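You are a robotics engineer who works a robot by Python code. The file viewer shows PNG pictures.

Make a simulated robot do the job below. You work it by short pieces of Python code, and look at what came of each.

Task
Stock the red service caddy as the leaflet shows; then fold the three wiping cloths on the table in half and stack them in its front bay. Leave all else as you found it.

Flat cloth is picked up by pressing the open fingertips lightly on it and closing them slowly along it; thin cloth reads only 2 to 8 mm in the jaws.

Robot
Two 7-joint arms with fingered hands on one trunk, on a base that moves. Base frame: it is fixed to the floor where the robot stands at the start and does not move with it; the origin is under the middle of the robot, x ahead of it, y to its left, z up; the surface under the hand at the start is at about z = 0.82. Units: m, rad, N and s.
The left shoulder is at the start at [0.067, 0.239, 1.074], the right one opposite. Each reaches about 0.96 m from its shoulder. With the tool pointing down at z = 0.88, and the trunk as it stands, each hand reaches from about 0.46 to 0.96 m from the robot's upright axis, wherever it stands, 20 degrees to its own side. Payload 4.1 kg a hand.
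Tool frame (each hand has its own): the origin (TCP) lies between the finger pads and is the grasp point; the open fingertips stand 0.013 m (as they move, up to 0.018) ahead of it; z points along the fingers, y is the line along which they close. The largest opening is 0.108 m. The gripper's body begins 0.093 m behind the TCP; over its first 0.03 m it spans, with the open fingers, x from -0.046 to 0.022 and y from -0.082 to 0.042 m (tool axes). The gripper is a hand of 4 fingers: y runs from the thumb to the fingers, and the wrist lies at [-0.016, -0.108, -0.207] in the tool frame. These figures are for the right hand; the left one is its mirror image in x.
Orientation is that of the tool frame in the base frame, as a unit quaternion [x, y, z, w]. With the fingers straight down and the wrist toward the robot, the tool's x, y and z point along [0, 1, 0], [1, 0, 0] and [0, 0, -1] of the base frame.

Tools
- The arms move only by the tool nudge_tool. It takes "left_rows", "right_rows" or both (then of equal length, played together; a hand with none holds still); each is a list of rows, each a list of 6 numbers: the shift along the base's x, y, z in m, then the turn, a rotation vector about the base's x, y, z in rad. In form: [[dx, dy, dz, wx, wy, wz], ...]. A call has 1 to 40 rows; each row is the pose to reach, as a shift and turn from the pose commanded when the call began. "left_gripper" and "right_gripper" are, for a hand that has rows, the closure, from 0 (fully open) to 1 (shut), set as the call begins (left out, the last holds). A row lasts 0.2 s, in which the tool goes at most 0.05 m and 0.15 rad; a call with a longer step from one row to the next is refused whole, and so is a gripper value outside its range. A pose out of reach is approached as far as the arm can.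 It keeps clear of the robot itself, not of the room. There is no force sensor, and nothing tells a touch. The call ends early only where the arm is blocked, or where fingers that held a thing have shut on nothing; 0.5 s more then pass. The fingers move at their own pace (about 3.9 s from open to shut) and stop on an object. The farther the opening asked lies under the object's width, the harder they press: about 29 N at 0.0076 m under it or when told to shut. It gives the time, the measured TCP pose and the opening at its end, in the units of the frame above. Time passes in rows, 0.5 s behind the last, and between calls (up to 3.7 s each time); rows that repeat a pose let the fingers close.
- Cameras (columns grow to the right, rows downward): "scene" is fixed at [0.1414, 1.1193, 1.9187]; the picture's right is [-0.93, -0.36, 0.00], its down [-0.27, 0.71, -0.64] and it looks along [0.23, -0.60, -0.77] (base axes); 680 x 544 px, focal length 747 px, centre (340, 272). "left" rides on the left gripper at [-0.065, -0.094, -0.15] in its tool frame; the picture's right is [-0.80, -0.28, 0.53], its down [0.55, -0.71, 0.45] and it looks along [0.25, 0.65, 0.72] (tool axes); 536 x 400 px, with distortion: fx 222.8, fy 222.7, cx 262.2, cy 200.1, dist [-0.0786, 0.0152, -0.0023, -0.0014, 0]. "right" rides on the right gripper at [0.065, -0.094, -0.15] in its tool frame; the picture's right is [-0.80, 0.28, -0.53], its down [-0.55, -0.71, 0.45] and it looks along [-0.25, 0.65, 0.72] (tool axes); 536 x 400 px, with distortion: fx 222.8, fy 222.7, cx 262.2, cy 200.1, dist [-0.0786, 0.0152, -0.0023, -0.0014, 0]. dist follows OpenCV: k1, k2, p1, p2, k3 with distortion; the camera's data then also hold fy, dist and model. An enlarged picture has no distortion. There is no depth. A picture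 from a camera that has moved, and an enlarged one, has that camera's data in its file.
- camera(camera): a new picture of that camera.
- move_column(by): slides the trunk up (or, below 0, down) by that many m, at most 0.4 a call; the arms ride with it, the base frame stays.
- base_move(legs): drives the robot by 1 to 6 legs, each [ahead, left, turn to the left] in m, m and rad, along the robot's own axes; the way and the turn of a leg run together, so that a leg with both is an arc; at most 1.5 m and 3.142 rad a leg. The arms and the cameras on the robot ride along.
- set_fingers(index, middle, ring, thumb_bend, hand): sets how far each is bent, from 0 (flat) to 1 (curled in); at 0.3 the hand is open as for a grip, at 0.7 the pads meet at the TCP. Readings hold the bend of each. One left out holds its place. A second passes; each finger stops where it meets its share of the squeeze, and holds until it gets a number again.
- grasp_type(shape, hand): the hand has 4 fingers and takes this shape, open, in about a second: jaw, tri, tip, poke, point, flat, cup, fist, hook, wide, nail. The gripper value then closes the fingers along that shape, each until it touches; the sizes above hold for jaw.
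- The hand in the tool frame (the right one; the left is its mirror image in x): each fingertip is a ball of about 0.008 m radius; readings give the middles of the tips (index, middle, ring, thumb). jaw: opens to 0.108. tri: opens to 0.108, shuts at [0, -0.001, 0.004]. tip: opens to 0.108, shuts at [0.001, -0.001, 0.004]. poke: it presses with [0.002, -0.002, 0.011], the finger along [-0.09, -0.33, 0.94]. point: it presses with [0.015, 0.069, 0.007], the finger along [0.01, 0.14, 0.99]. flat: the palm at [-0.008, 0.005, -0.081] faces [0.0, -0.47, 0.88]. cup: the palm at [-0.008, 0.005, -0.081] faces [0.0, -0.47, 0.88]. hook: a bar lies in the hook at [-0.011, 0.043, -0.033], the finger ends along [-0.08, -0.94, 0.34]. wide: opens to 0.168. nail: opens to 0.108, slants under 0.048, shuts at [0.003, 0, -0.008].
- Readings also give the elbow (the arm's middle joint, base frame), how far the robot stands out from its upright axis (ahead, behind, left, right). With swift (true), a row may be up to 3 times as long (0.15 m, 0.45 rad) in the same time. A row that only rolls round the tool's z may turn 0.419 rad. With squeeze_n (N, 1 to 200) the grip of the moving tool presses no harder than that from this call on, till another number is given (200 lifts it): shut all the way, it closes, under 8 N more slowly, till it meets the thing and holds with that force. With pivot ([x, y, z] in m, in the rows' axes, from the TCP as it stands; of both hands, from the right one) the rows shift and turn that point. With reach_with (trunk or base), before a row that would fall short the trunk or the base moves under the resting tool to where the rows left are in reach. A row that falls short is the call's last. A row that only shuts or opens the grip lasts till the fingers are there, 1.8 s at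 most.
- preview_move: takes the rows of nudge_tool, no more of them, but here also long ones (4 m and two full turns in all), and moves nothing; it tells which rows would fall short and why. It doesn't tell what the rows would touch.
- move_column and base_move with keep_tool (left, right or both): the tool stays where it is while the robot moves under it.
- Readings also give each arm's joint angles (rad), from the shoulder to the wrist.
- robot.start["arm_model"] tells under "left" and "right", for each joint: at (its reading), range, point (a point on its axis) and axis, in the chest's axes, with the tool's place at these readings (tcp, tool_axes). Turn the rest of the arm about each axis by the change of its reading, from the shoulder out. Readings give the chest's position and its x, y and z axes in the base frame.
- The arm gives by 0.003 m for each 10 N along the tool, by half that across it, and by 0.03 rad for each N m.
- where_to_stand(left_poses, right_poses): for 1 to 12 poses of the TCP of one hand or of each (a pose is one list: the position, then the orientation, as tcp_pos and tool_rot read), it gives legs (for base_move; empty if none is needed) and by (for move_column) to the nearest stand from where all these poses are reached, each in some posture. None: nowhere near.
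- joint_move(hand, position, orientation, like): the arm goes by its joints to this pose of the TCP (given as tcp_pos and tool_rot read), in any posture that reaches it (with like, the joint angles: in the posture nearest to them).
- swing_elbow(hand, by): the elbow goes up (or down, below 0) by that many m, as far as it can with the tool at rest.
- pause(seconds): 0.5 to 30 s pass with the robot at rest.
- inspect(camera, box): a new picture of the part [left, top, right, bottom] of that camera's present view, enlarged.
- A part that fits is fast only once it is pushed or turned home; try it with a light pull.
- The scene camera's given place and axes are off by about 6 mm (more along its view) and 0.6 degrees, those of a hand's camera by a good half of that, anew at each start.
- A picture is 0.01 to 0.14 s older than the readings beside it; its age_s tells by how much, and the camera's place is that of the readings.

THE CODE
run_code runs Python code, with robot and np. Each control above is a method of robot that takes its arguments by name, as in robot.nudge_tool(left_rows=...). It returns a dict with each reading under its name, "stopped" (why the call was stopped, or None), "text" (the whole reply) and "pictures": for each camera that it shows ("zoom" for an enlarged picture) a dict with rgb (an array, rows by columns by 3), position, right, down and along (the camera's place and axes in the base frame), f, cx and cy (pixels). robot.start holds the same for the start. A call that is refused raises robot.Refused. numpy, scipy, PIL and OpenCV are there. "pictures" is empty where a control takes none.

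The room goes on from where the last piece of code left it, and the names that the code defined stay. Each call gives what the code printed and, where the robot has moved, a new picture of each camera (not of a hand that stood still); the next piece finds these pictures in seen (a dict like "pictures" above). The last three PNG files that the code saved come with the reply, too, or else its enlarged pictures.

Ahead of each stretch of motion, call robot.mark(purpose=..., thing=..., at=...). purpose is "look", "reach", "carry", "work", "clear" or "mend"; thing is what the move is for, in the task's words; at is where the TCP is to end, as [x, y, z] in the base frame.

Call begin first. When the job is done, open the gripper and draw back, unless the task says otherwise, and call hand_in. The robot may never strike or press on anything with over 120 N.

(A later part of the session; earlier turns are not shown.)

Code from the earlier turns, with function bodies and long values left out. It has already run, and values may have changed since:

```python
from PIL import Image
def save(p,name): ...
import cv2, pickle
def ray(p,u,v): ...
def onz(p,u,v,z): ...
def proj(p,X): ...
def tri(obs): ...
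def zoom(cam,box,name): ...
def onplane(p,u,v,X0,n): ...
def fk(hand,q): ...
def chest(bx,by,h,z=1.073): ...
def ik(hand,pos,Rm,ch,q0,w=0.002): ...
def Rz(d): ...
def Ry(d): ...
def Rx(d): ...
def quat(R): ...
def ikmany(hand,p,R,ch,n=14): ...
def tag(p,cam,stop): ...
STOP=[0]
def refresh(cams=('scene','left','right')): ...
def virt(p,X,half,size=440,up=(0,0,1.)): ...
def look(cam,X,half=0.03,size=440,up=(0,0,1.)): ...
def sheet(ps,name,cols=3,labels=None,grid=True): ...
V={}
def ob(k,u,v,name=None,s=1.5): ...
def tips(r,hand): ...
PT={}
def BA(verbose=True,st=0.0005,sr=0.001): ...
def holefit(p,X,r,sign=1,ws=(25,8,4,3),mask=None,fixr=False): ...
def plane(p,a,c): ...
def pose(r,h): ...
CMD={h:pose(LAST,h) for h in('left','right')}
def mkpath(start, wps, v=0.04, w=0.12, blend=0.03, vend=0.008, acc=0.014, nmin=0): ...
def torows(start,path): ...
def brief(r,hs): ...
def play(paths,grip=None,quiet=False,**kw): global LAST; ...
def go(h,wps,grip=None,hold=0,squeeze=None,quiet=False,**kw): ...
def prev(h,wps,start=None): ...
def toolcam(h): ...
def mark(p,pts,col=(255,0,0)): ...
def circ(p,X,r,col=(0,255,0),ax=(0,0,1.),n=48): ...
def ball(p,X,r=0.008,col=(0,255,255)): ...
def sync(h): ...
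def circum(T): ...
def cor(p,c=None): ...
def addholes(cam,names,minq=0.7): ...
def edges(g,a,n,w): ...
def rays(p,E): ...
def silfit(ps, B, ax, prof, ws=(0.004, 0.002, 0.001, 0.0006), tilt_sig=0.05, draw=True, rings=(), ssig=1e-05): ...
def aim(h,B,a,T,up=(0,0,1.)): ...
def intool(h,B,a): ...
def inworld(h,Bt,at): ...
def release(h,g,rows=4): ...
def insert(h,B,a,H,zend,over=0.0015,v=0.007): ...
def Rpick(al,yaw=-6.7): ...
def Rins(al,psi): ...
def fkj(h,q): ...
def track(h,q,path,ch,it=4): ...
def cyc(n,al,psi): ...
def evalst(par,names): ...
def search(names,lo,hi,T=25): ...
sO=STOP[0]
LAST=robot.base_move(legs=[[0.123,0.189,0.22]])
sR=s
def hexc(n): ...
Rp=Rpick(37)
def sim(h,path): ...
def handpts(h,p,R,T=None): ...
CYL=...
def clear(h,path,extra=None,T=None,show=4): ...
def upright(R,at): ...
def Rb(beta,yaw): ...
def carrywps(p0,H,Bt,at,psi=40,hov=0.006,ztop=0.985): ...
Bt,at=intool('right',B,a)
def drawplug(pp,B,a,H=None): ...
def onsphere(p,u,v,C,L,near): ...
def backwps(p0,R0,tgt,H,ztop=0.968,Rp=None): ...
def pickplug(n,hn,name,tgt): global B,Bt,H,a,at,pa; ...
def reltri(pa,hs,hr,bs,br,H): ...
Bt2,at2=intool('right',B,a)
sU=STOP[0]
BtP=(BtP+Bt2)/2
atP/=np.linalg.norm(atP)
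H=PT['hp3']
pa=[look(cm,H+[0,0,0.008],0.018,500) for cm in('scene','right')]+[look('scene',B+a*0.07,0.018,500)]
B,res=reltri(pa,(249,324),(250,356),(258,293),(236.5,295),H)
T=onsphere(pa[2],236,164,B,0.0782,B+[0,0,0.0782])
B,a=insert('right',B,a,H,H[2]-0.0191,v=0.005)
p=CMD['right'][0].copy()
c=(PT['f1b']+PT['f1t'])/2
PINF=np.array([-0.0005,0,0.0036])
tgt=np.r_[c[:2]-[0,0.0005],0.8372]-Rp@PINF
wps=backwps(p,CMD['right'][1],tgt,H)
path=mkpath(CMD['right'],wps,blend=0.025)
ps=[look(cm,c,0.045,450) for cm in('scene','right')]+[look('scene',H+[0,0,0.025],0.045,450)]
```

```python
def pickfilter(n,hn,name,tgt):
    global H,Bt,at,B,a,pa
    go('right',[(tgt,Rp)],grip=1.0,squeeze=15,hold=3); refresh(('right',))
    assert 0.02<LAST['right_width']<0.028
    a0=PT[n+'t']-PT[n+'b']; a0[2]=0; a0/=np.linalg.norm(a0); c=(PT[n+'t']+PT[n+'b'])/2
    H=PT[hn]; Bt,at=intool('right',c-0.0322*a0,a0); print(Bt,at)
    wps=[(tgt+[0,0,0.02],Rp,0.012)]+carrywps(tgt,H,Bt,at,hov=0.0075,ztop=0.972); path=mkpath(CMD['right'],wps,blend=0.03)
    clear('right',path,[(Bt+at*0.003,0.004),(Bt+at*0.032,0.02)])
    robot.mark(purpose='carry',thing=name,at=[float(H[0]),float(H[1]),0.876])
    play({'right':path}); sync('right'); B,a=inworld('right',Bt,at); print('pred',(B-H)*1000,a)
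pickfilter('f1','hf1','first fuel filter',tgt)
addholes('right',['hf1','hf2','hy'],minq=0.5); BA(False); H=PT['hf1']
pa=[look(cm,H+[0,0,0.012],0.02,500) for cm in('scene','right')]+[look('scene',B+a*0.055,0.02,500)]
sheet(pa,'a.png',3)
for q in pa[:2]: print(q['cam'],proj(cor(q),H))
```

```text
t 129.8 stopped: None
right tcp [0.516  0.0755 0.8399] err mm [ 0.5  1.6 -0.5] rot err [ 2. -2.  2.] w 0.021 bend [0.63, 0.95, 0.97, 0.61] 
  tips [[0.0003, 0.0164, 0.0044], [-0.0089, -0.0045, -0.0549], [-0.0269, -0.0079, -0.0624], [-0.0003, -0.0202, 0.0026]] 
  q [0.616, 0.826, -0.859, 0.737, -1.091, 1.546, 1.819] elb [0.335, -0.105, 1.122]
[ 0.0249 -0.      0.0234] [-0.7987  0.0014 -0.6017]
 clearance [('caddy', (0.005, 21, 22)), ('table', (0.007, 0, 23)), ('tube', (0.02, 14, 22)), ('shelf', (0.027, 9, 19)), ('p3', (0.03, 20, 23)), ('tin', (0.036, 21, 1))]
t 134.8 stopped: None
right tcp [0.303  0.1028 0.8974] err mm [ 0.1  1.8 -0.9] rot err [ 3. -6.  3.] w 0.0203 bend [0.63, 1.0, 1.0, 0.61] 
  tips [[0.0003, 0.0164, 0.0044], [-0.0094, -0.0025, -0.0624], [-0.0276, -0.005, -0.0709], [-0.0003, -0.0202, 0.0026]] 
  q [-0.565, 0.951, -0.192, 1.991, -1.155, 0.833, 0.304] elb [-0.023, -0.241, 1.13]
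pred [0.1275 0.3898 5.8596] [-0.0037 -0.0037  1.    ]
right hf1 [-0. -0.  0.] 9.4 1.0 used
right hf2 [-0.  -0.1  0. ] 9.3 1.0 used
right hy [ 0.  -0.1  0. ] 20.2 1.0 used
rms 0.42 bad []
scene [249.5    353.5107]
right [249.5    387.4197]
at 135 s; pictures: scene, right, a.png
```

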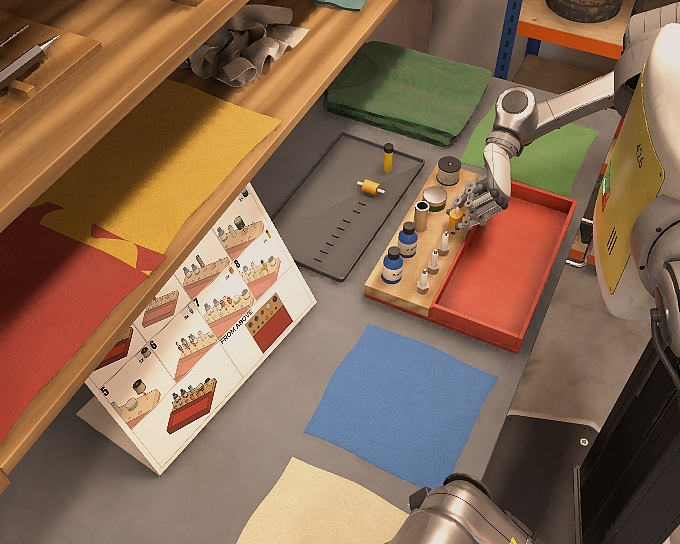

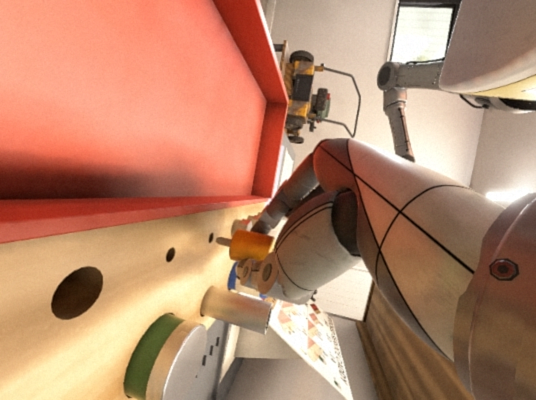

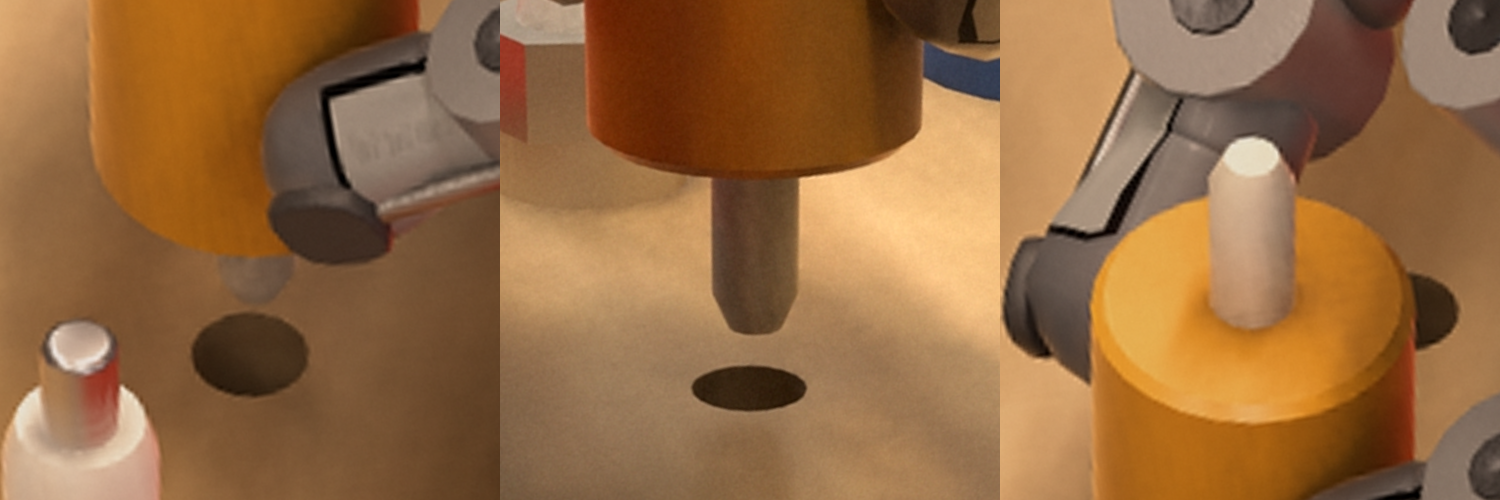

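```python
B,res=reltri(pa,(249.5,353.5),(249,388),(256,284.6),(254.5,324.5),H); print((B-H)*1000,res)
T=onsphere(pa[2],251,157,B,0.0643,B+[0,0,0.0643]); a=(T-B)/0.0643; print(a)
B,a=insert('right',B,a,H,H[2]-0.0153,v=0.005)
def drawf(pp,B,a):
    for q in pp: circ(q,B+a*0.0643,0.0022,(255,0,255),ax=a,n=12); circ(q,B+a*0.0167,0.013,(255,0,255),ax=a,n=24)
ps=[look(cm,H+[0,0,0.02],0.045,550) for cm in('scene','right')]; drawf(ps,B,a); sheet(ps,'a.png',2)
```

```text
[-0.2201 -1.7346  6.2572] [0.0, 0.0]
[0.002  0.0198 0.9998]
at rim [-0.6376 -0.7026  0.5718] [0.0008 0.0007 1.    ]
t 137.0 stopped: None
right tcp [0.3038 0.1041 0.8755] err mm [0.1 1.1 1. ] rot err [-3. -2. -2.] w 0.0203 bend [0.63, 1.0, 1.0, 0.61] 
  tips [[0.0003, 0.0164, 0.0044], [-0.0094, -0.0025, -0.0624], [-0.0276, -0.005, -0.0709], [-0.0003, -0.0202, 0.0026]] 
  q [-0.548, 0.904, -0.218, 1.927, -1.143, 0.855, 0.239] elb [-0.026, -0.23, 1.1141]
predicted [  0.6309   0.2548 -15.6674] [0.0016 0.0012 1.    ]
at 137 s; pictures: scene, right, a.png
```

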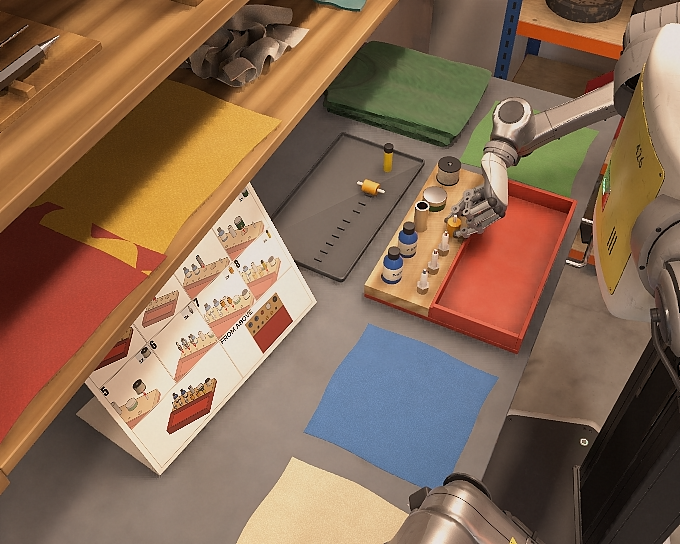

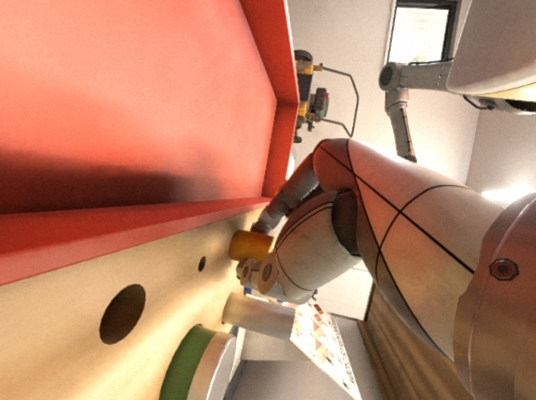

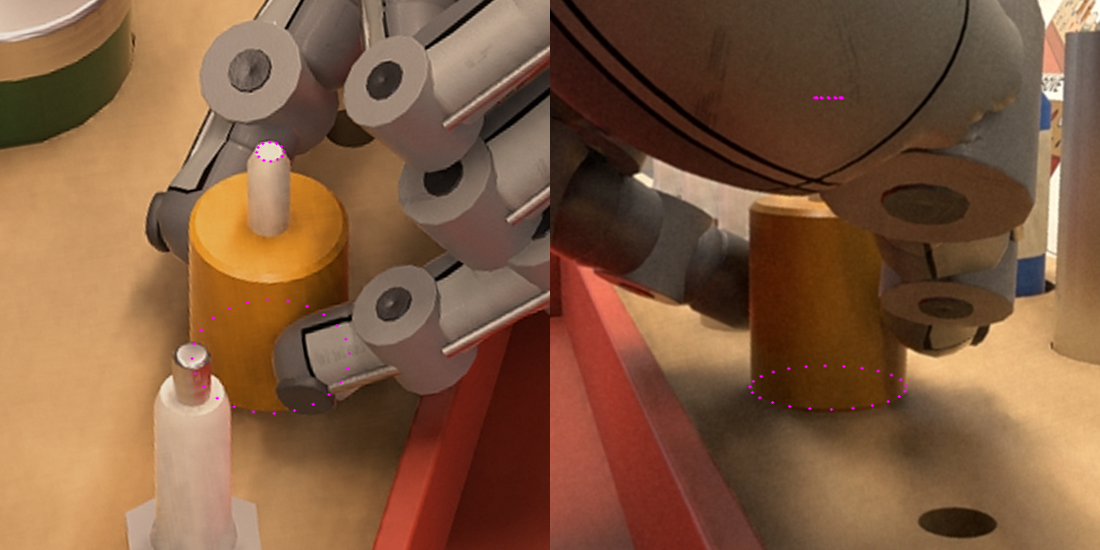

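```python
p=CMD['right'][0].copy()
robot.mark(purpose='clear',thing='first fuel filter',at=[float(p[0]),float(p[1]),0.955])
release('right',0.665,2); print(LAST['right_width'])
c=(PT['f2b']+PT['f2t'])/2; tgt=np.r_[c[:2]-[0,0.0005],0.837]-Rp@PINF
wps=backwps(p,CMD['right'][1],tgt,H,ztop=0.958); path=mkpath(CMD['right'],wps,blend=0.025)
CYL['f1']=(PT['hf1'][:2],0.013,0.89); CYL['f1n']=(PT['hf1'][:2],0.004,0.906); CYL['yel']=(PT['yel'][:2],0.01,0.892); clear('right',path,show=7); prev('right',wps); sim('right',path)
```

```text
0.0363
 clearance [('f1', (0.004, 0, 0)), ('table', (0.007, 22, 7)), ('f1n', (0.013, 0, 0)), ('caddy', (0.021, 0, 7)), ('yel', (0.025, 19, 1)), ('p3', (0.025, 0, 7)), ('tin', (0.027, 0, 1)), ('tube', (0.028, 6, 7)), ('shelf', (0.034, 11, 19))]
14 every row is in reach
right fingertips at the last pose, as now bent (base frame): [[0.51, 0.048, 0.837], [0.548, 0.012, 0.877], [0.566, 0.008, 0.873], [0.507, -0.004, 0.838]]
   [0.303 0.103 0.889] wr [ 0.25 -0.08  1.02] el [-0.02 -0.24  1.12] [-0.55  0.93 -0.21  1.96 -1.14  0.85  0.27] 0.0
   [0.302 0.103 0.944] wr [ 0.25 -0.08  1.08] el [-0.02 -0.26  1.15] [-0.6   1.01 -0.13  2.09 -1.12  0.82  0.38] 0.0
   [0.334 0.091 0.958] wr [ 0.28 -0.08  1.11] el [ 0.02 -0.28  1.18] [-0.52  1.14 -0.14  2.11 -1.14  0.73  0.67] 0.0
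   [0.379 0.074 0.958] wr [ 0.33 -0.07  1.13] el [ 0.09 -0.29  1.21] [-0.34  1.29 -0.23  2.06 -1.19  0.66  1.04] 0.0
   [0.419 0.06  0.955] wr [ 0.38 -0.07  1.15] el [ 0.14 -0.28  1.24] [-0.12  1.38 -0.38  1.97 -1.24  0.7   1.37] 0.0
   [0.44  0.051 0.943] wr [ 0.43 -0.06  1.15] el [ 0.18 -0.27  1.23] [ 0.07  1.36 -0.51  1.85 -1.23  0.83  1.59] 0.0
   [0.461 0.042 0.932] wr [ 0.48 -0.07  1.14] el [ 0.21 -0.25  1.22] [ 0.23  1.31 -0.61  1.69 -1.21  0.98  1.76] 0.0
   [0.478 0.034 0.916] wr [ 0.53 -0.08  1.11] el [ 0.25 -0.23  1.19] [ 0.36  1.21 -0.7   1.45 -1.14  1.18  1.81] 0.0
   [0.494 0.027 0.9  ] wr [ 0.59 -0.09  1.08] el [ 0.29 -0.19  1.17] [ 0.49  1.1  -0.78  1.17 -1.07  1.39  1.83] 0.0
   [0.507 0.021 0.885] wr [ 0.63 -0.1   1.04] el [ 0.32 -0.15  1.15] [ 0.59  0.98 -0.86  0.86 -1.03  1.57  1.82] 0.0
   [0.509 0.02  0.864] wr [ 0.63 -0.1   1.02] el [ 0.33 -0.14  1.14] [ 0.61  0.92 -0.89  0.75 -1.03  1.6   1.78] 0.0
   [0.509 0.02  0.84 ] wr [ 0.63 -0.1   1.  ] el [ 0.33 -0.12  1.13] [ 0.61  0.87 -0.91  0.65 -1.04  1.6   1.71] 0.0
  end [ 0.63 -0.1   1.  ] [ 0.33 -0.12  1.13] [ 0.61  0.87 -0.91  0.65 -1.04  1.6   1.71] 0.0
at 139 s; pictures: scene, right
```

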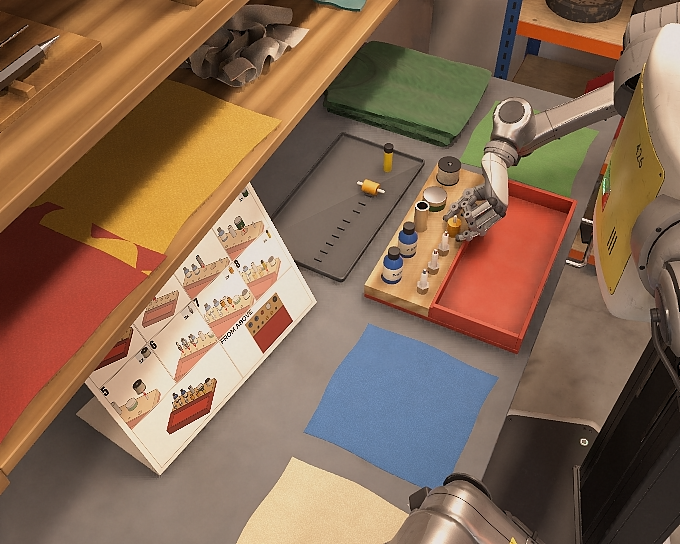

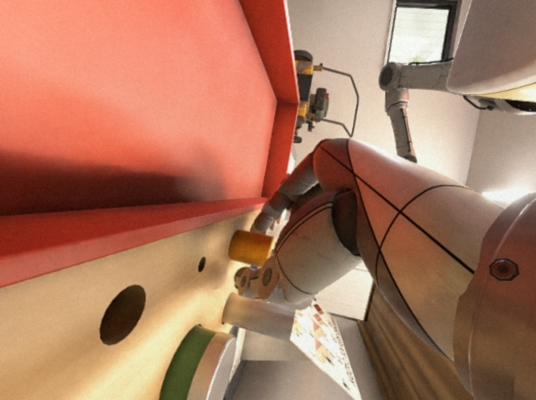

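```python
robot.mark(purpose='reach',thing='second fuel filter',at=[float(x) for x in tgt])
play({'right':path}); sync('right'); print('tips',tips(LAST,'right')[[0,3]],c); sW=STOP[0]
ps=[look(cm,c,0.045,450) for cm in('scene','right')]+[look('scene',H+[0,0,0.025],0.045,450)]
for q in ps[:2]: mark(q,[c,PT['f2b'],PT['f2t']])
sheet(ps,'a.png',3)
```

```text
t 144.2 stopped: None
right tcp [0.5098 0.021  0.8407] err mm [0.3 0.9 0.5] rot err [-4.  5.  2.] w 0.0362 bend [0.56, 0.93, 0.95, 0.56] 
  tips [[-0.0001, 0.0267, 0.0051], [-0.0106, -0.0046, -0.0514], [-0.0267, -0.0074, -0.0601], [-0.0019, -0.0266, 0.0028]] 
  q [0.606, 0.885, -0.902, 0.681, -1.04, 1.593, 1.728] elb [0.329, -0.124, 1.133]
tips [[ 0.5099  0.0478  0.8365]
 [ 0.5066 -0.0054  0.8374]] [0.5077 0.0208 0.8365]
at 144 s; pictures: scene, right, a.png
```

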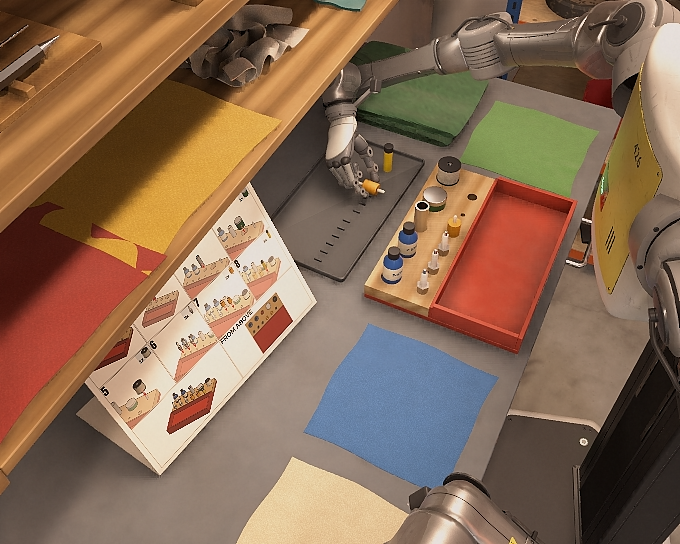

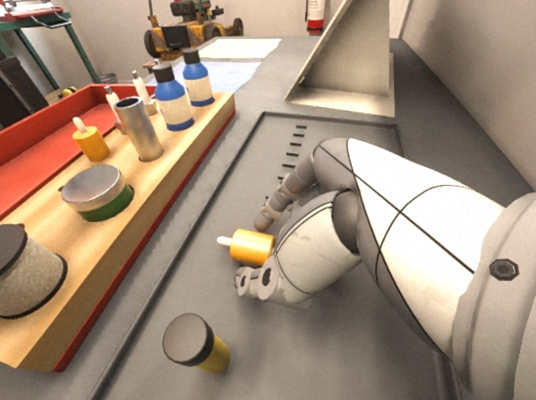

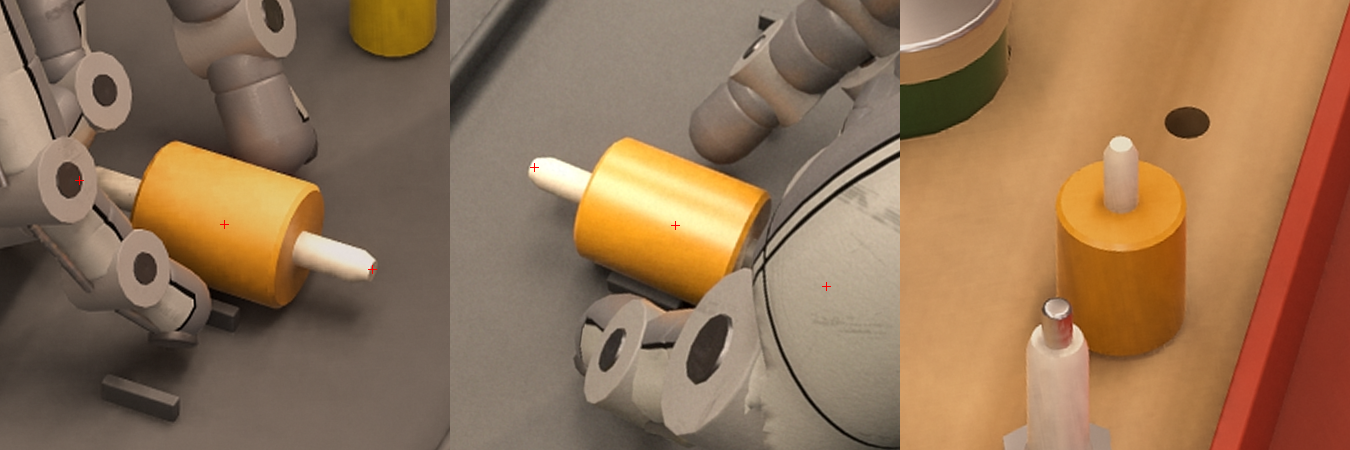

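```python
V[(sW,'right','yel')]=look('right',PT['yel'],0.035,400); sheet([V[(sW,'right','yel')]],'b.png',1)
pickfilter('f2','hf2','second fuel filter',tgt)
clear('right',[(CMD['right'][0]-[0,0,0.022],CMD['right'][1])])
addholes('right',['hf2','hy'],minq=0.5); BA(False); H=PT['hf2']
pa=[look(cm,H+[0,0,0.012],0.02,500) for cm in('scene','right')]+[look('scene',B+a*0.055,0.02,500)]
sheet(pa,'a.png',3)
for q in pa[:2]: print(q['cam'],proj(cor(q),H))
```

```text
t 145.5 stopped: None
right tcp [0.5097 0.0221 0.8399] err mm [ 0.2  2.  -0.3] rot err [-3. -3.  2.] w 0.0216 bend [0.63, 0.95, 0.97, 0.61] 
  tips [[-0.0001, 0.0157, 0.0044], [-0.0101, -0.004, -0.0548], [-0.0274, -0.0071, -0.063], [-0.0012, -0.0199, 0.0025]] 
  q [0.602, 0.887, -0.899, 0.689, -1.038, 1.587, 1.726] elb [0.328, -0.125, 1.133]
[ 0.0245 -0.0006  0.0233] [-0.8001  0.0054 -0.5999]
 clearance [('caddy', (0.005, 21, 22)), ('table', (0.006, 0, 23)), ('tin', (0.023, 21, 23)), ('f1', (0.023, 21, 23)), ('shelf', (0.028, 9, 19)), ('yel', (0.031, 2, 1))]
t 150.4 stopped: None
right tcp [0.2988 0.0476 0.8978] err mm [ 0.5  2.4 -0.1] rot err [ 4. -2.  2.] w 0.0203 bend [0.63, 1.0, 1.0, 0.61] 
  tips [[-0.0001, 0.0157, 0.0044], [-0.0095, -0.0015, -0.063], [-0.0262, -0.0032, -0.0709], [-0.0012, -0.0199, 0.0025]] 
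  q [-0.651, 0.939, -0.061, 1.911, -1.063, 0.974, 0.183] elb [-0.048, -0.242, 1.143]
pred [0.585  1.0923 6.709 ] [-0.001 -0.005  1.   ]
 clearance [('caddy', (0.007, 0, 7)), ('tin', (0.019, 0, 0)), ('f1', (0.024, 0, 7)), ('f1n', (0.033, 0, 7)), ('spool', (0.04, 0, 2)), ('table', (0.044, 0, 7))]
right hf2 [0.3 0.4 0. ] 9.4 1.0 used
right hy [0.3 0.3 0. ] 20.3 1.0 used
rms 0.42 bad []
scene [249.5    356.2637]
right [249.5    387.4696]
at 150 s; pictures: scene, right, b.png, a.png
```

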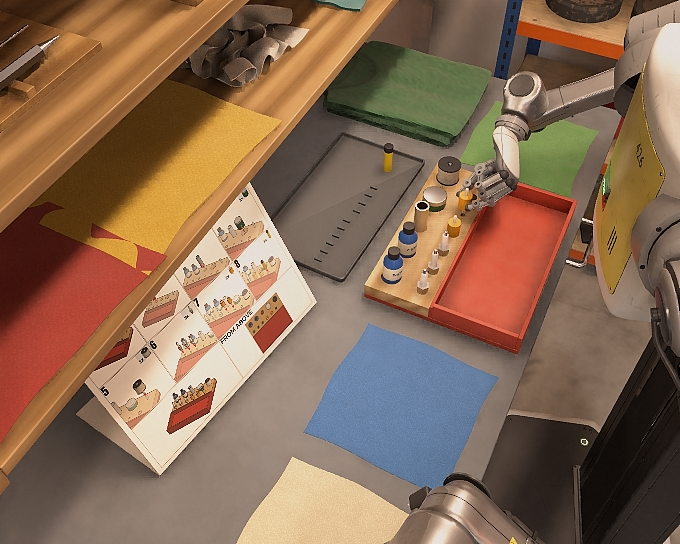

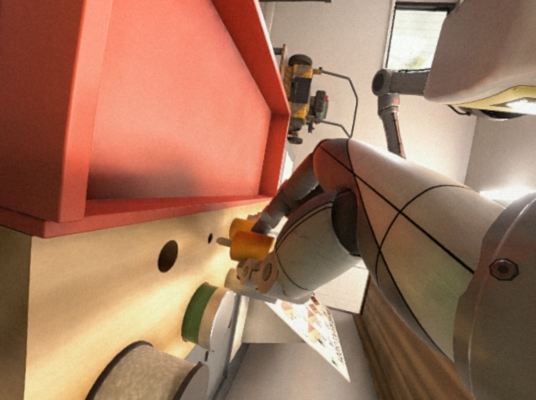

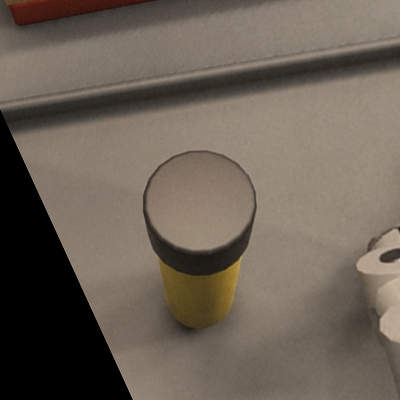

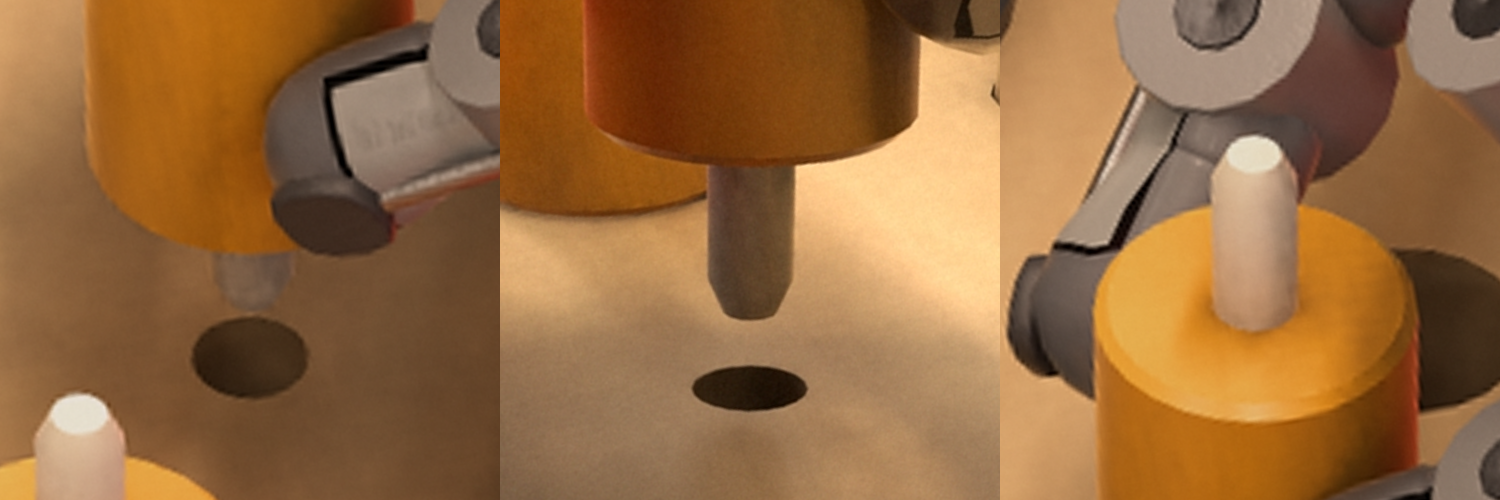

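```python
B,res=reltri(pa,(249.5,357),(249.5,388),(253,292),(249.5,310.5),H); print((B-H)*1000,res)
T=onsphere(pa[2],253,154,B,0.0643,B+[0,0,0.0643]); a=(T-B)/0.0643; print(a)
B,a=insert('right',B,a,H,H[2]-0.0153,v=0.005)
ps=[look(cm,H+[0,0,0.02],0.045,550) for cm in('scene','right')]; drawf(ps,B,a); sheet(ps,'a.png',2)
ob((sW,'right','yel'),200,201.5); BA(False); print(PT['yel'],PT['hy'])
```

```text
[-0.1923 -0.4154  6.9693] [0.0, 0.0]
[0.0088 0.0053 0.9999]
at rim [-0.7753 -0.3787  0.2834] [0.0023 0.003  1.    ]
t 152.6 stopped: None
right tcp [0.299  0.0474 0.8757] err mm [-0.6  0.7  1.2] rot err [-3. -1. -1.] w 0.0203 bend [0.63, 1.0, 1.0, 0.61] 
  tips [[-0.0001, 0.0157, 0.0044], [-0.0095, -0.0015, -0.063], [-0.0262, -0.0032, -0.0709], [-0.0012, -0.0199, 0.0025]] 
  q [-0.628, 0.906, -0.093, 1.854, -1.072, 0.981, 0.133] elb [-0.048, -0.234, 1.129]
predicted [  0.1073  -0.5571 -15.0784] [0.0021 0.0029 1.    ]
rms 0.42 bad []
[ 0.4974 -0.0585  0.8907] [ 0.2974 -0.0094  0.8568]
at 153 s; pictures: scene, right, a.png
```

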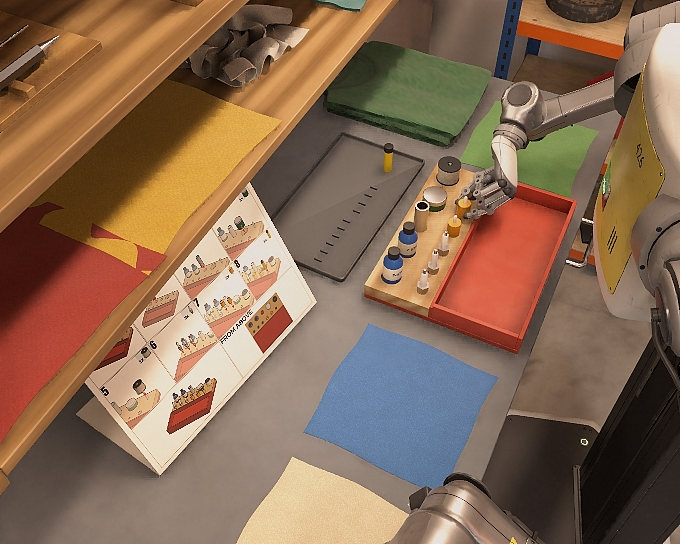

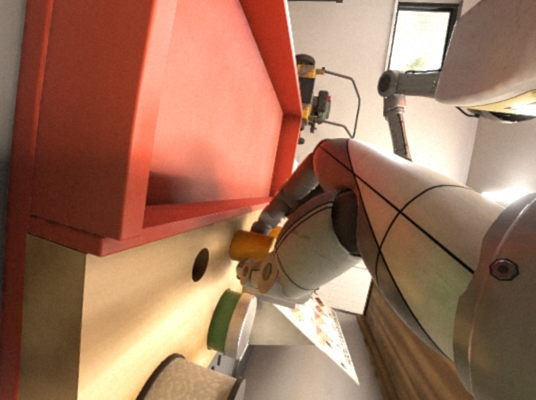

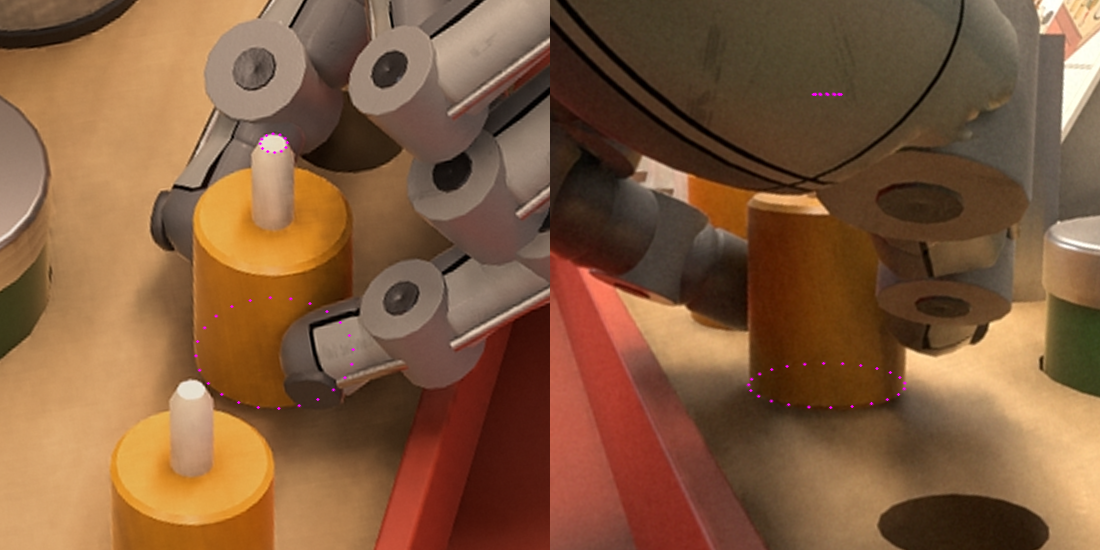

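```python
p=CMD['right'][0].copy()
robot.mark(purpose='clear',thing='second fuel filter',at=[float(p[0]),float(p[1]),0.945])
release('right',0.665,2); print(LAST['right_width'])
Ry_=Rb(-30,20); c=PT['yel']-[0,0,0.0062]; tgt=c-Ry_@PINF-[0,0.0008,0]
wps=[(np.r_[p[:2]-[0.003,0],0.942],CMD['right'][1],0.03),(np.r_[0.40,-0.005,0.945],Rb(-40,28)),(np.r_[tgt[:2],0.93],Ry_),(tgt,Ry_,0.014)]
path=mkpath(CMD['right'],wps,blend=0.022)
CYL['f2']=(PT['hf2'][:2],0.013,0.89); CYL['f2n']=(PT['hf2'][:2],0.004,0.906); clear('right',path,show=6); prev('right',wps)
clear('right',[(PT['hy']+[0,0,0.037]-Ry_@PINF,Ry_)])
robot.mark(purpose='reach',thing='yellow stick',at=[float(x) for x in tgt])
play({'right':path}); sync('right'); print('tips',tips(LAST,'right')[[0,3]],c)
ps=[look(cm,c,0.045,450) for cm in('scene','right')]+[look('scene',H+[0,0,0.025],0.045,450)]
for q in ps[:2]: circ(q,PT['yel'],0.01)
sheet(ps,'a.png',3)
```

```text
0.036
 clearance [('f2', (0.005, 0, 0)), ('yel', (0.007, 11, 7)), ('f2n', (0.014, 0, 0)), ('tin', (0.015, 0, 0)), ('f1', (0.019, 0, 7)), ('caddy', (0.019, 0, 7)), ('f1n', (0.028, 0, 7)), ('spool', (0.037, 0, 2))]
9 every row is in reach
right fingertips at the last pose, as now bent (base frame): [[0.489, -0.034, 0.884], [0.48, -0.07, 0.938], [0.492, -0.069, 0.954], [0.507, -0.083, 0.887]]
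 clearance [('f2', (0.014, 0, 7)), ('spool', (0.021, 0, 0)), ('f2n', (0.022, 0, 8)), ('caddy', (0.025, 0, 7)), ('tin', (0.049, 0, 7)), ('table', (0.062, 0, 7))]
t 157.2 stopped: None
right tcp [ 0.4953 -0.059   0.8875] err mm [-0.   1.1  0.1] rot err [-5.  1.  2.] w 0.036 bend [0.55, 0.93, 0.95, 0.56] 
  tips [[0.0008, 0.0262, 0.0056], [-0.0089, -0.0042, -0.0525], [-0.0262, -0.008, -0.0597], [-0.0022, -0.0272, 0.0028]] 
  q [-0.11, 1.196, -0.293, 1.47, -1.028, 0.983, 0.773] elb [0.137, -0.263, 1.173]
tips [[ 0.4883 -0.0337  0.8821]
 [ 0.5077 -0.0834  0.8863]] [ 0.4974 -0.0585  0.8845]
at 157 s; pictures: scene, right, a.png
```

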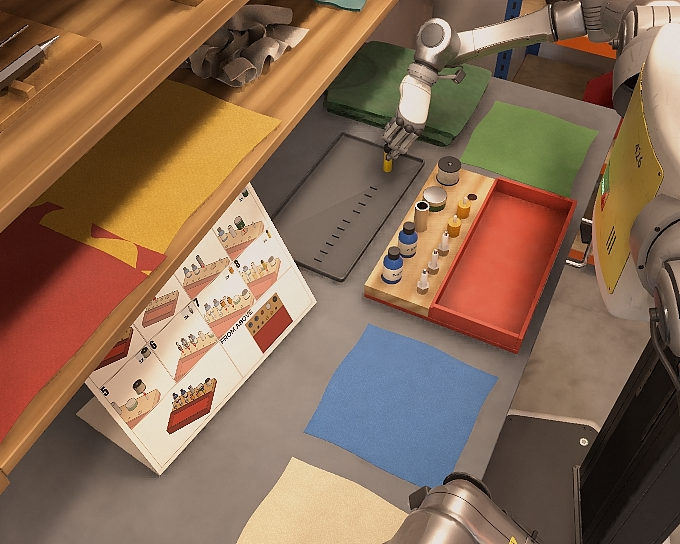

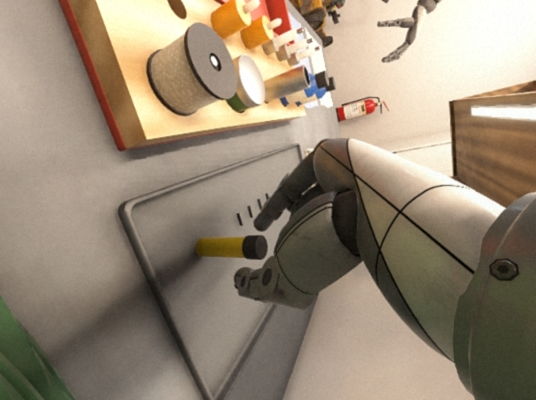

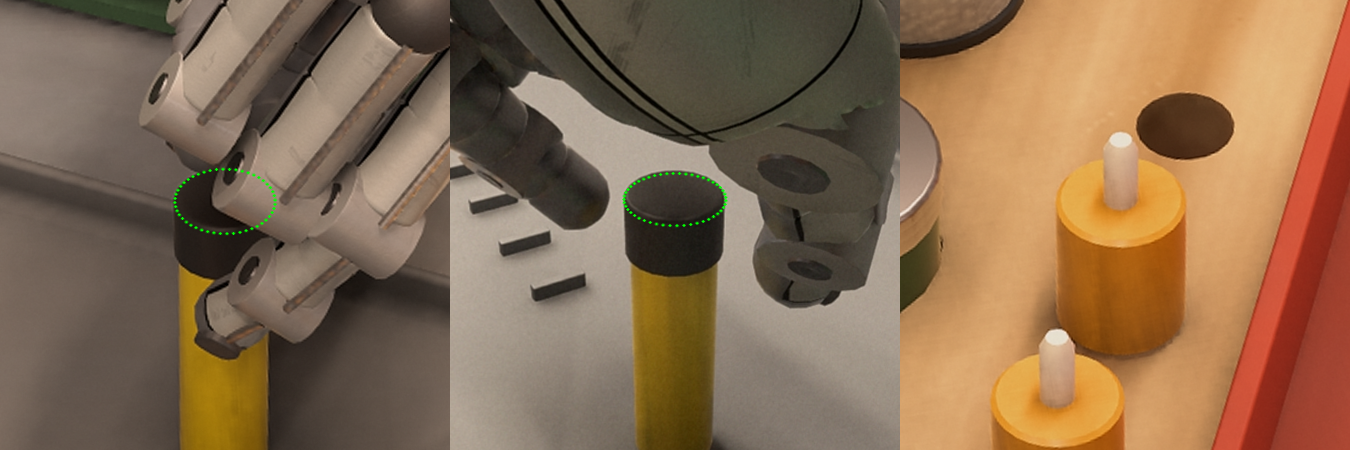

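```python
go('right',[(tgt+[0,0.0003,0.0005],Ry_)],grip=1.0,squeeze=15,hold=3); refresh()
assert 0.013<LAST['right_width']<0.023
H=PT['hy']; B=PT['yel']-[0,0,0.0672]; YS=[(0.003,0.052,0.009)]
B,a,pp=silfit([look(cm,B+[0,0,0.033],0.045,500) for cm in('scene','right')],B,[0,0,1],YS,ws=(0.003,0.0015,0.001,0.0006),tilt_sig=0.03); sheet(pp,'b.png',2)
Bt,at=intool('right',B,a); Ri=upright(Ry_,at); pe=H+[0,0,0.006]-Ri@Bt; p=CMD['right'][0]
wps=[(np.r_[p[:2],0.975],Ry_,0.03),(np.r_[pe[:2],0.978],Ri),(pe,Ri,0.02)]; path=mkpath(CMD['right'],wps,blend=0.025)
del CYL['yel']; clear('right',path,[(Bt+at*0.006,0.009)])
robot.mark(purpose='carry',thing='yellow stick',at=[float(H[0]),float(H[1]),0.897])
play({'right':path}); sync('right'); B,a=inworld('right',Bt,at); print('pred',(B-H)*1000,a)
addholes('right',['hy'],minq=0.4); BA(False); H=PT['hy']
pa=[look(cm,H+[0,0,0.012],0.02,500) for cm in('scene','right')]+[look('right',B+a*0.04,0.04,500)]
sheet(pa,'a.png',3)
for q in pa[:2]: print(q['cam'],proj(cor(q),H),q['along'])
```

```text
t 158.5 stopped: None
right tcp [ 0.4959 -0.0586  0.8895] err mm [0.6 1.2 1.6] rot err [-5. -3. -3.] w 0.0142 bend [0.64, 0.93, 0.95, 0.63] 
  tips [[0.0005, 0.0138, 0.0051], [-0.0092, -0.0044, -0.0515], [-0.0262, -0.008, -0.0597], [-0.0009, -0.0189, 0.0028]] 
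  q [-0.113, 1.197, -0.29, 1.475, -1.028, 0.974, 0.778] elb [0.136, -0.263, 1.174]
fit B [ 0.4978 -0.0592  0.8235] axis [ 0.0163 -0.0194  0.9997] dr mm -0.12 [('scene', 129, 130), ('right', 137, 140)]
 clearance [('caddy', (0.002, 12, 22)), ('spool', (0.011, 6, 22)), ('table', (0.012, 0, 22)), ('shelf', (0.023, 3, 19)), ('f2', (0.035, 11, 22)), ('f2n', (0.036, 12, 7))]
t 161.6 stopped: None
right tcp [ 0.2941 -0.0076  0.9293] err mm [0.  1.3 1.2] rot err [ 4. -4. -5.] w 0.0166 bend [0.66, 1.0, 1.0, 0.63] 
  tips [[0.001, 0.0134, 0.0041], [-0.0095, -0.0027, -0.0628], [-0.0272, -0.0051, -0.0714], [0.0001, -0.0173, 0.0036]] 
  q [-0.82, 1.237, 0.047, 2.091, -1.164, 0.679, 0.864] elb [-0.021, -0.29, 1.253]
pred [-0.4008  0.3422  6.6611] [-0.0009 -0.0046  1.    ]
right hy [-0.2  0.1  0. ] 20.3 1.0 used
rms 0.41 bad []
scene [249.5    358.8499] [ 0.1001 -0.726  -0.6804]
right [249.5    351.3534] [ 0.4315  0.5576 -0.7092]
at 162 s; pictures: scene, right, b.png, a.png
```

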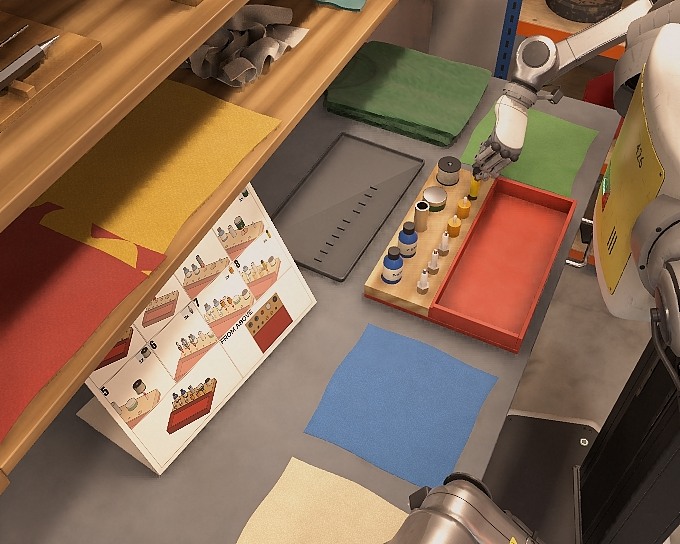

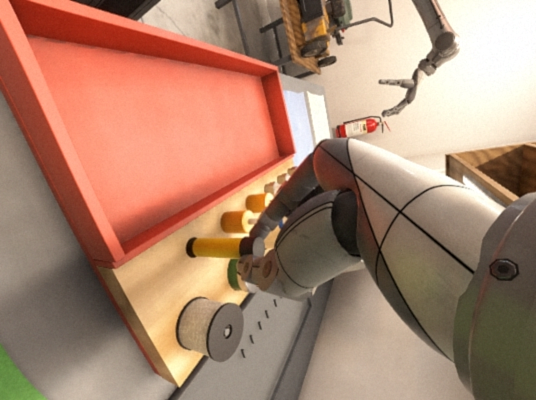

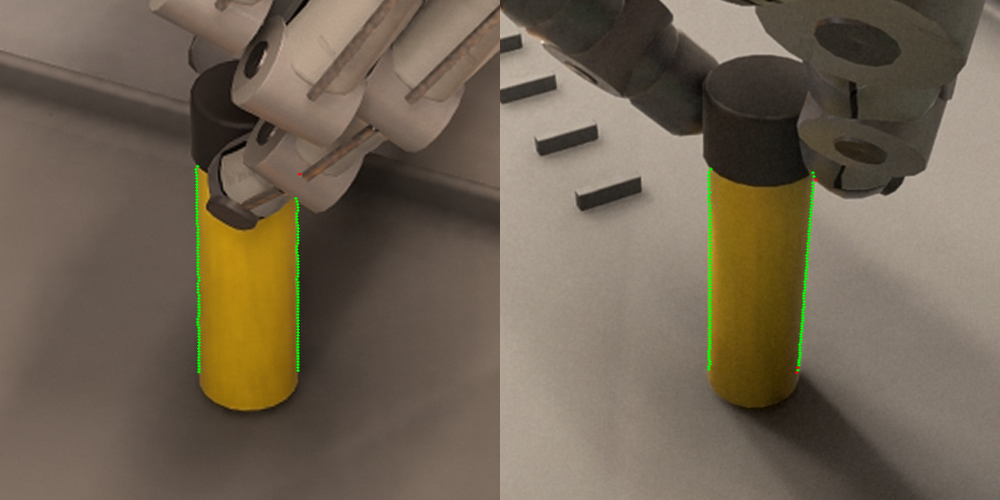

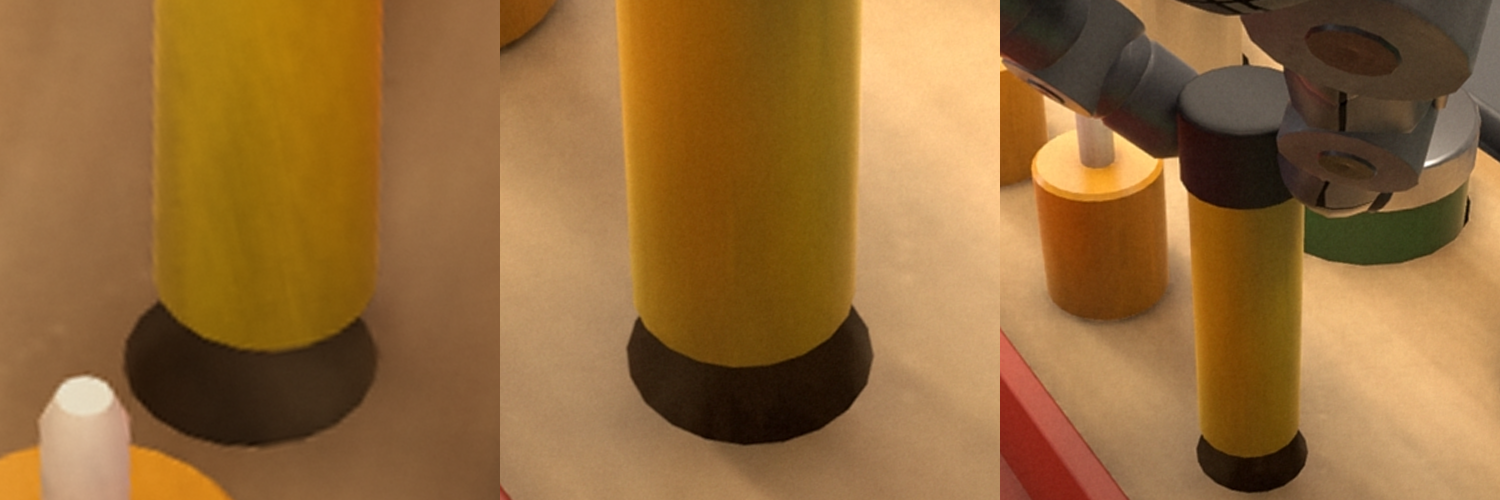

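```python
B,res=reltri(pa,(250,359),(249.5,352),(265.5,283),(245,295),H); print((B-H)*1000,res)
B2,a,pp=silfit([look(cm,B+[0,0,0.033],0.045,500) for cm in('scene','right')],B,[0,0,1],YS,ws=(0.002,0.001,0.0006),tilt_sig=0.03); print((B2-H)*1000)
B=(B+B2)/2
B,a=insert('right',B,a,H,H[2]-0.0238,v=0.006)
ps=[look(cm,H+[0,0,0.02],0.045,550) for cm in('scene','right')]
for q in ps: circ(q,B+a*0.0672,0.01,(255,0,255))
sheet(ps,'a.png',2)
```

```text
[-1.0735 -0.6486  7.9625] [0.0001, 0.0001]
fit B [ 0.2963 -0.0101  0.8647] axis [-0.0066  0.0082  0.9999] dr mm -0.28 [('scene', 126, 132), ('right', 131, 137)]
[-1.149  -0.7226  7.9625]
at rim [ 0.0139 -0.394   0.4766] [-0.0016  0.0014  1.    ]
t 164.2 stopped: None
right tcp [ 0.2961 -0.0074  0.8975] err mm [1.  0.9 0.9] rot err [-2. -2. -1.] w 0.0166 bend [0.66, 1.0, 1.0, 0.63] 
  tips [[0.001, 0.0134, 0.0041], [-0.0095, -0.0027, -0.0628], [-0.0272, -0.0051, -0.0714], [0.0001, -0.0173, 0.0036]] 
  q [-0.745, 1.19, -0.044, 2.021, -1.182, 0.688, 0.82] elb [-0.019, -0.284, 1.226]
predicted [  0.6504  -0.2351 -23.6545] [-0.0018  0.001   1.    ]
at 164 s; pictures: scene, right, a.png
```

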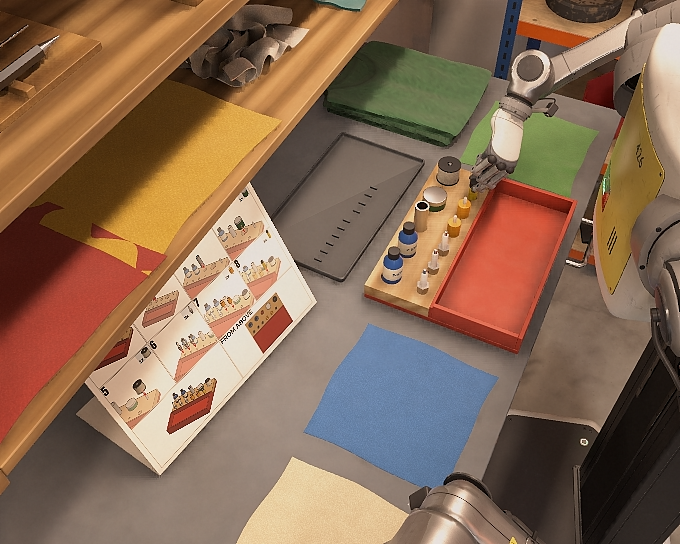

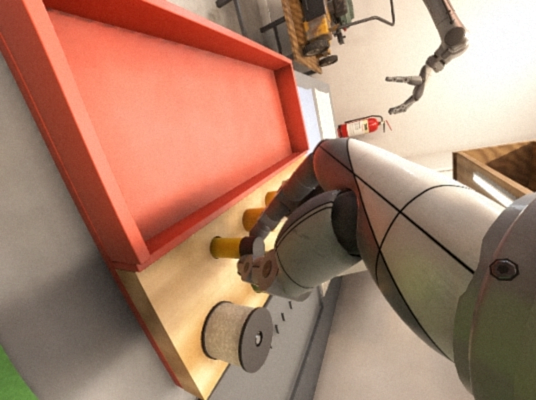

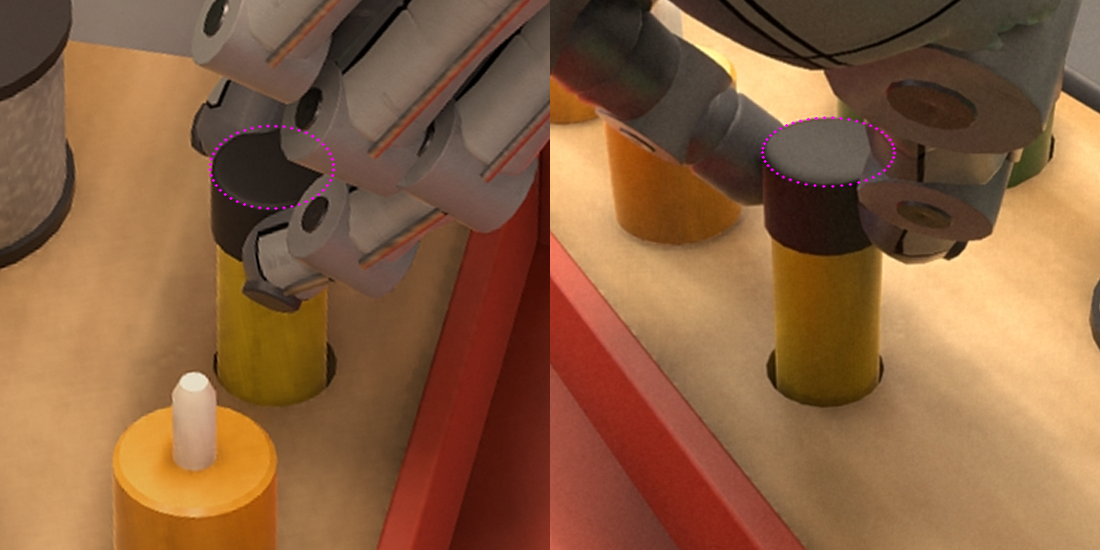

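```python
p=CMD['right'][0].copy()
robot.mark(purpose='clear',thing='yellow stick',at=[float(p[0]-0.02),float(p[1]),0.96])
release('right',0.665,2)
go('right',[(p+[-0.003,0,0.035],None,0.02),(p+[-0.025,-0.01,0.065],None)],blend=0.015); refresh()
def ortho(p,x0,x1,y0,y1,z,res=0.0005,grid=0.05):
    p=cor(p); xs=np.arange(x1,x0,-res); ys=np.arange(y1,y0,-res); Y,X=np.meshgrid(ys,xs); W=np.stack([X,Y,np.full_like(X,z)],-1)
    m=proj(p,W).astype(np.float32); dpt=(W-p['position'])@p['along']; m[dpt<0.25*np.linalg.norm(W-p['position'],axis=-1)]=-1
    im=cv2.remap(p['rgb'],m[...,0],m[...,1],cv2.INTER_CUBIC); raw=im.copy()
    if grid:
        for x in np.arange(np.ceil(x0/grid)*grid,x1,grid):
            v=int(round((x1-x)/res)); cv2.putText(im,'%.2f'%x,(2,v+4),0,0.4,(255,255,0),1,cv2.LINE_AA)
            for y in np.arange(np.ceil(y0/grid)*grid,y1,grid): cv2.drawMarker(im,(int(round((y1-y)/res)),v),(255,255,0),cv2.MARKER_CROSS,7,1)
        for y in np.arange(np.ceil(y0/grid)*grid,y1,grid): cv2.putText(im,'%.2f'%y,(int((y1-y)/res)-14,im.shape[0]-4),0,0.4,(255,255,0),1,cv2.LINE_AA)
    return im,raw
a_=ortho(V[(sR,'left','beige')],0.1,0.48,0.6,0.96,0.8225,0.0007)[0]; b_=ortho(V[(sR,'scene','blue')],0.1,0.48,0.3,0.66,0.8225,0.0007)[0]; c_=ortho(V[(sO,'scene','green')],0.05,0.43,-0.44,-0.08,0.8225,0.0007)[0]
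h_=min(x.shape[0] for x in(a_,b_,c_)); Image.fromarray(np.hstack([x[:h_] for x in(a_,b_,c_)])).save('a.png')
bay=look('scene',[0.24,0.11,0.85],0.24,1000); V[(STOP[0],'scene','bay')]=bay; sheet([bay],'b.png',1); sY=STOP[0]
```

```text
t 167.4 stopped: None
right tcp [ 0.2707 -0.0176  0.9621] err mm [0.6 0.7 0.5] rot err [-2. -4. -1.] w 0.0386 bend [0.56, 0.93, 0.95, 0.56] 
  tips [[-0.0002, 0.026, 0.0043], [-0.0102, -0.0048, -0.0514], [-0.0279, -0.0083, -0.0605], [-0.0012, -0.0273, 0.0027]] 
  q [-0.995, 1.234, 0.213, 2.161, -1.105, 0.71, 0.822] elb [-0.051, -0.288, 1.285]
at 167 s; pictures: scene, right, a.png, b.png
```

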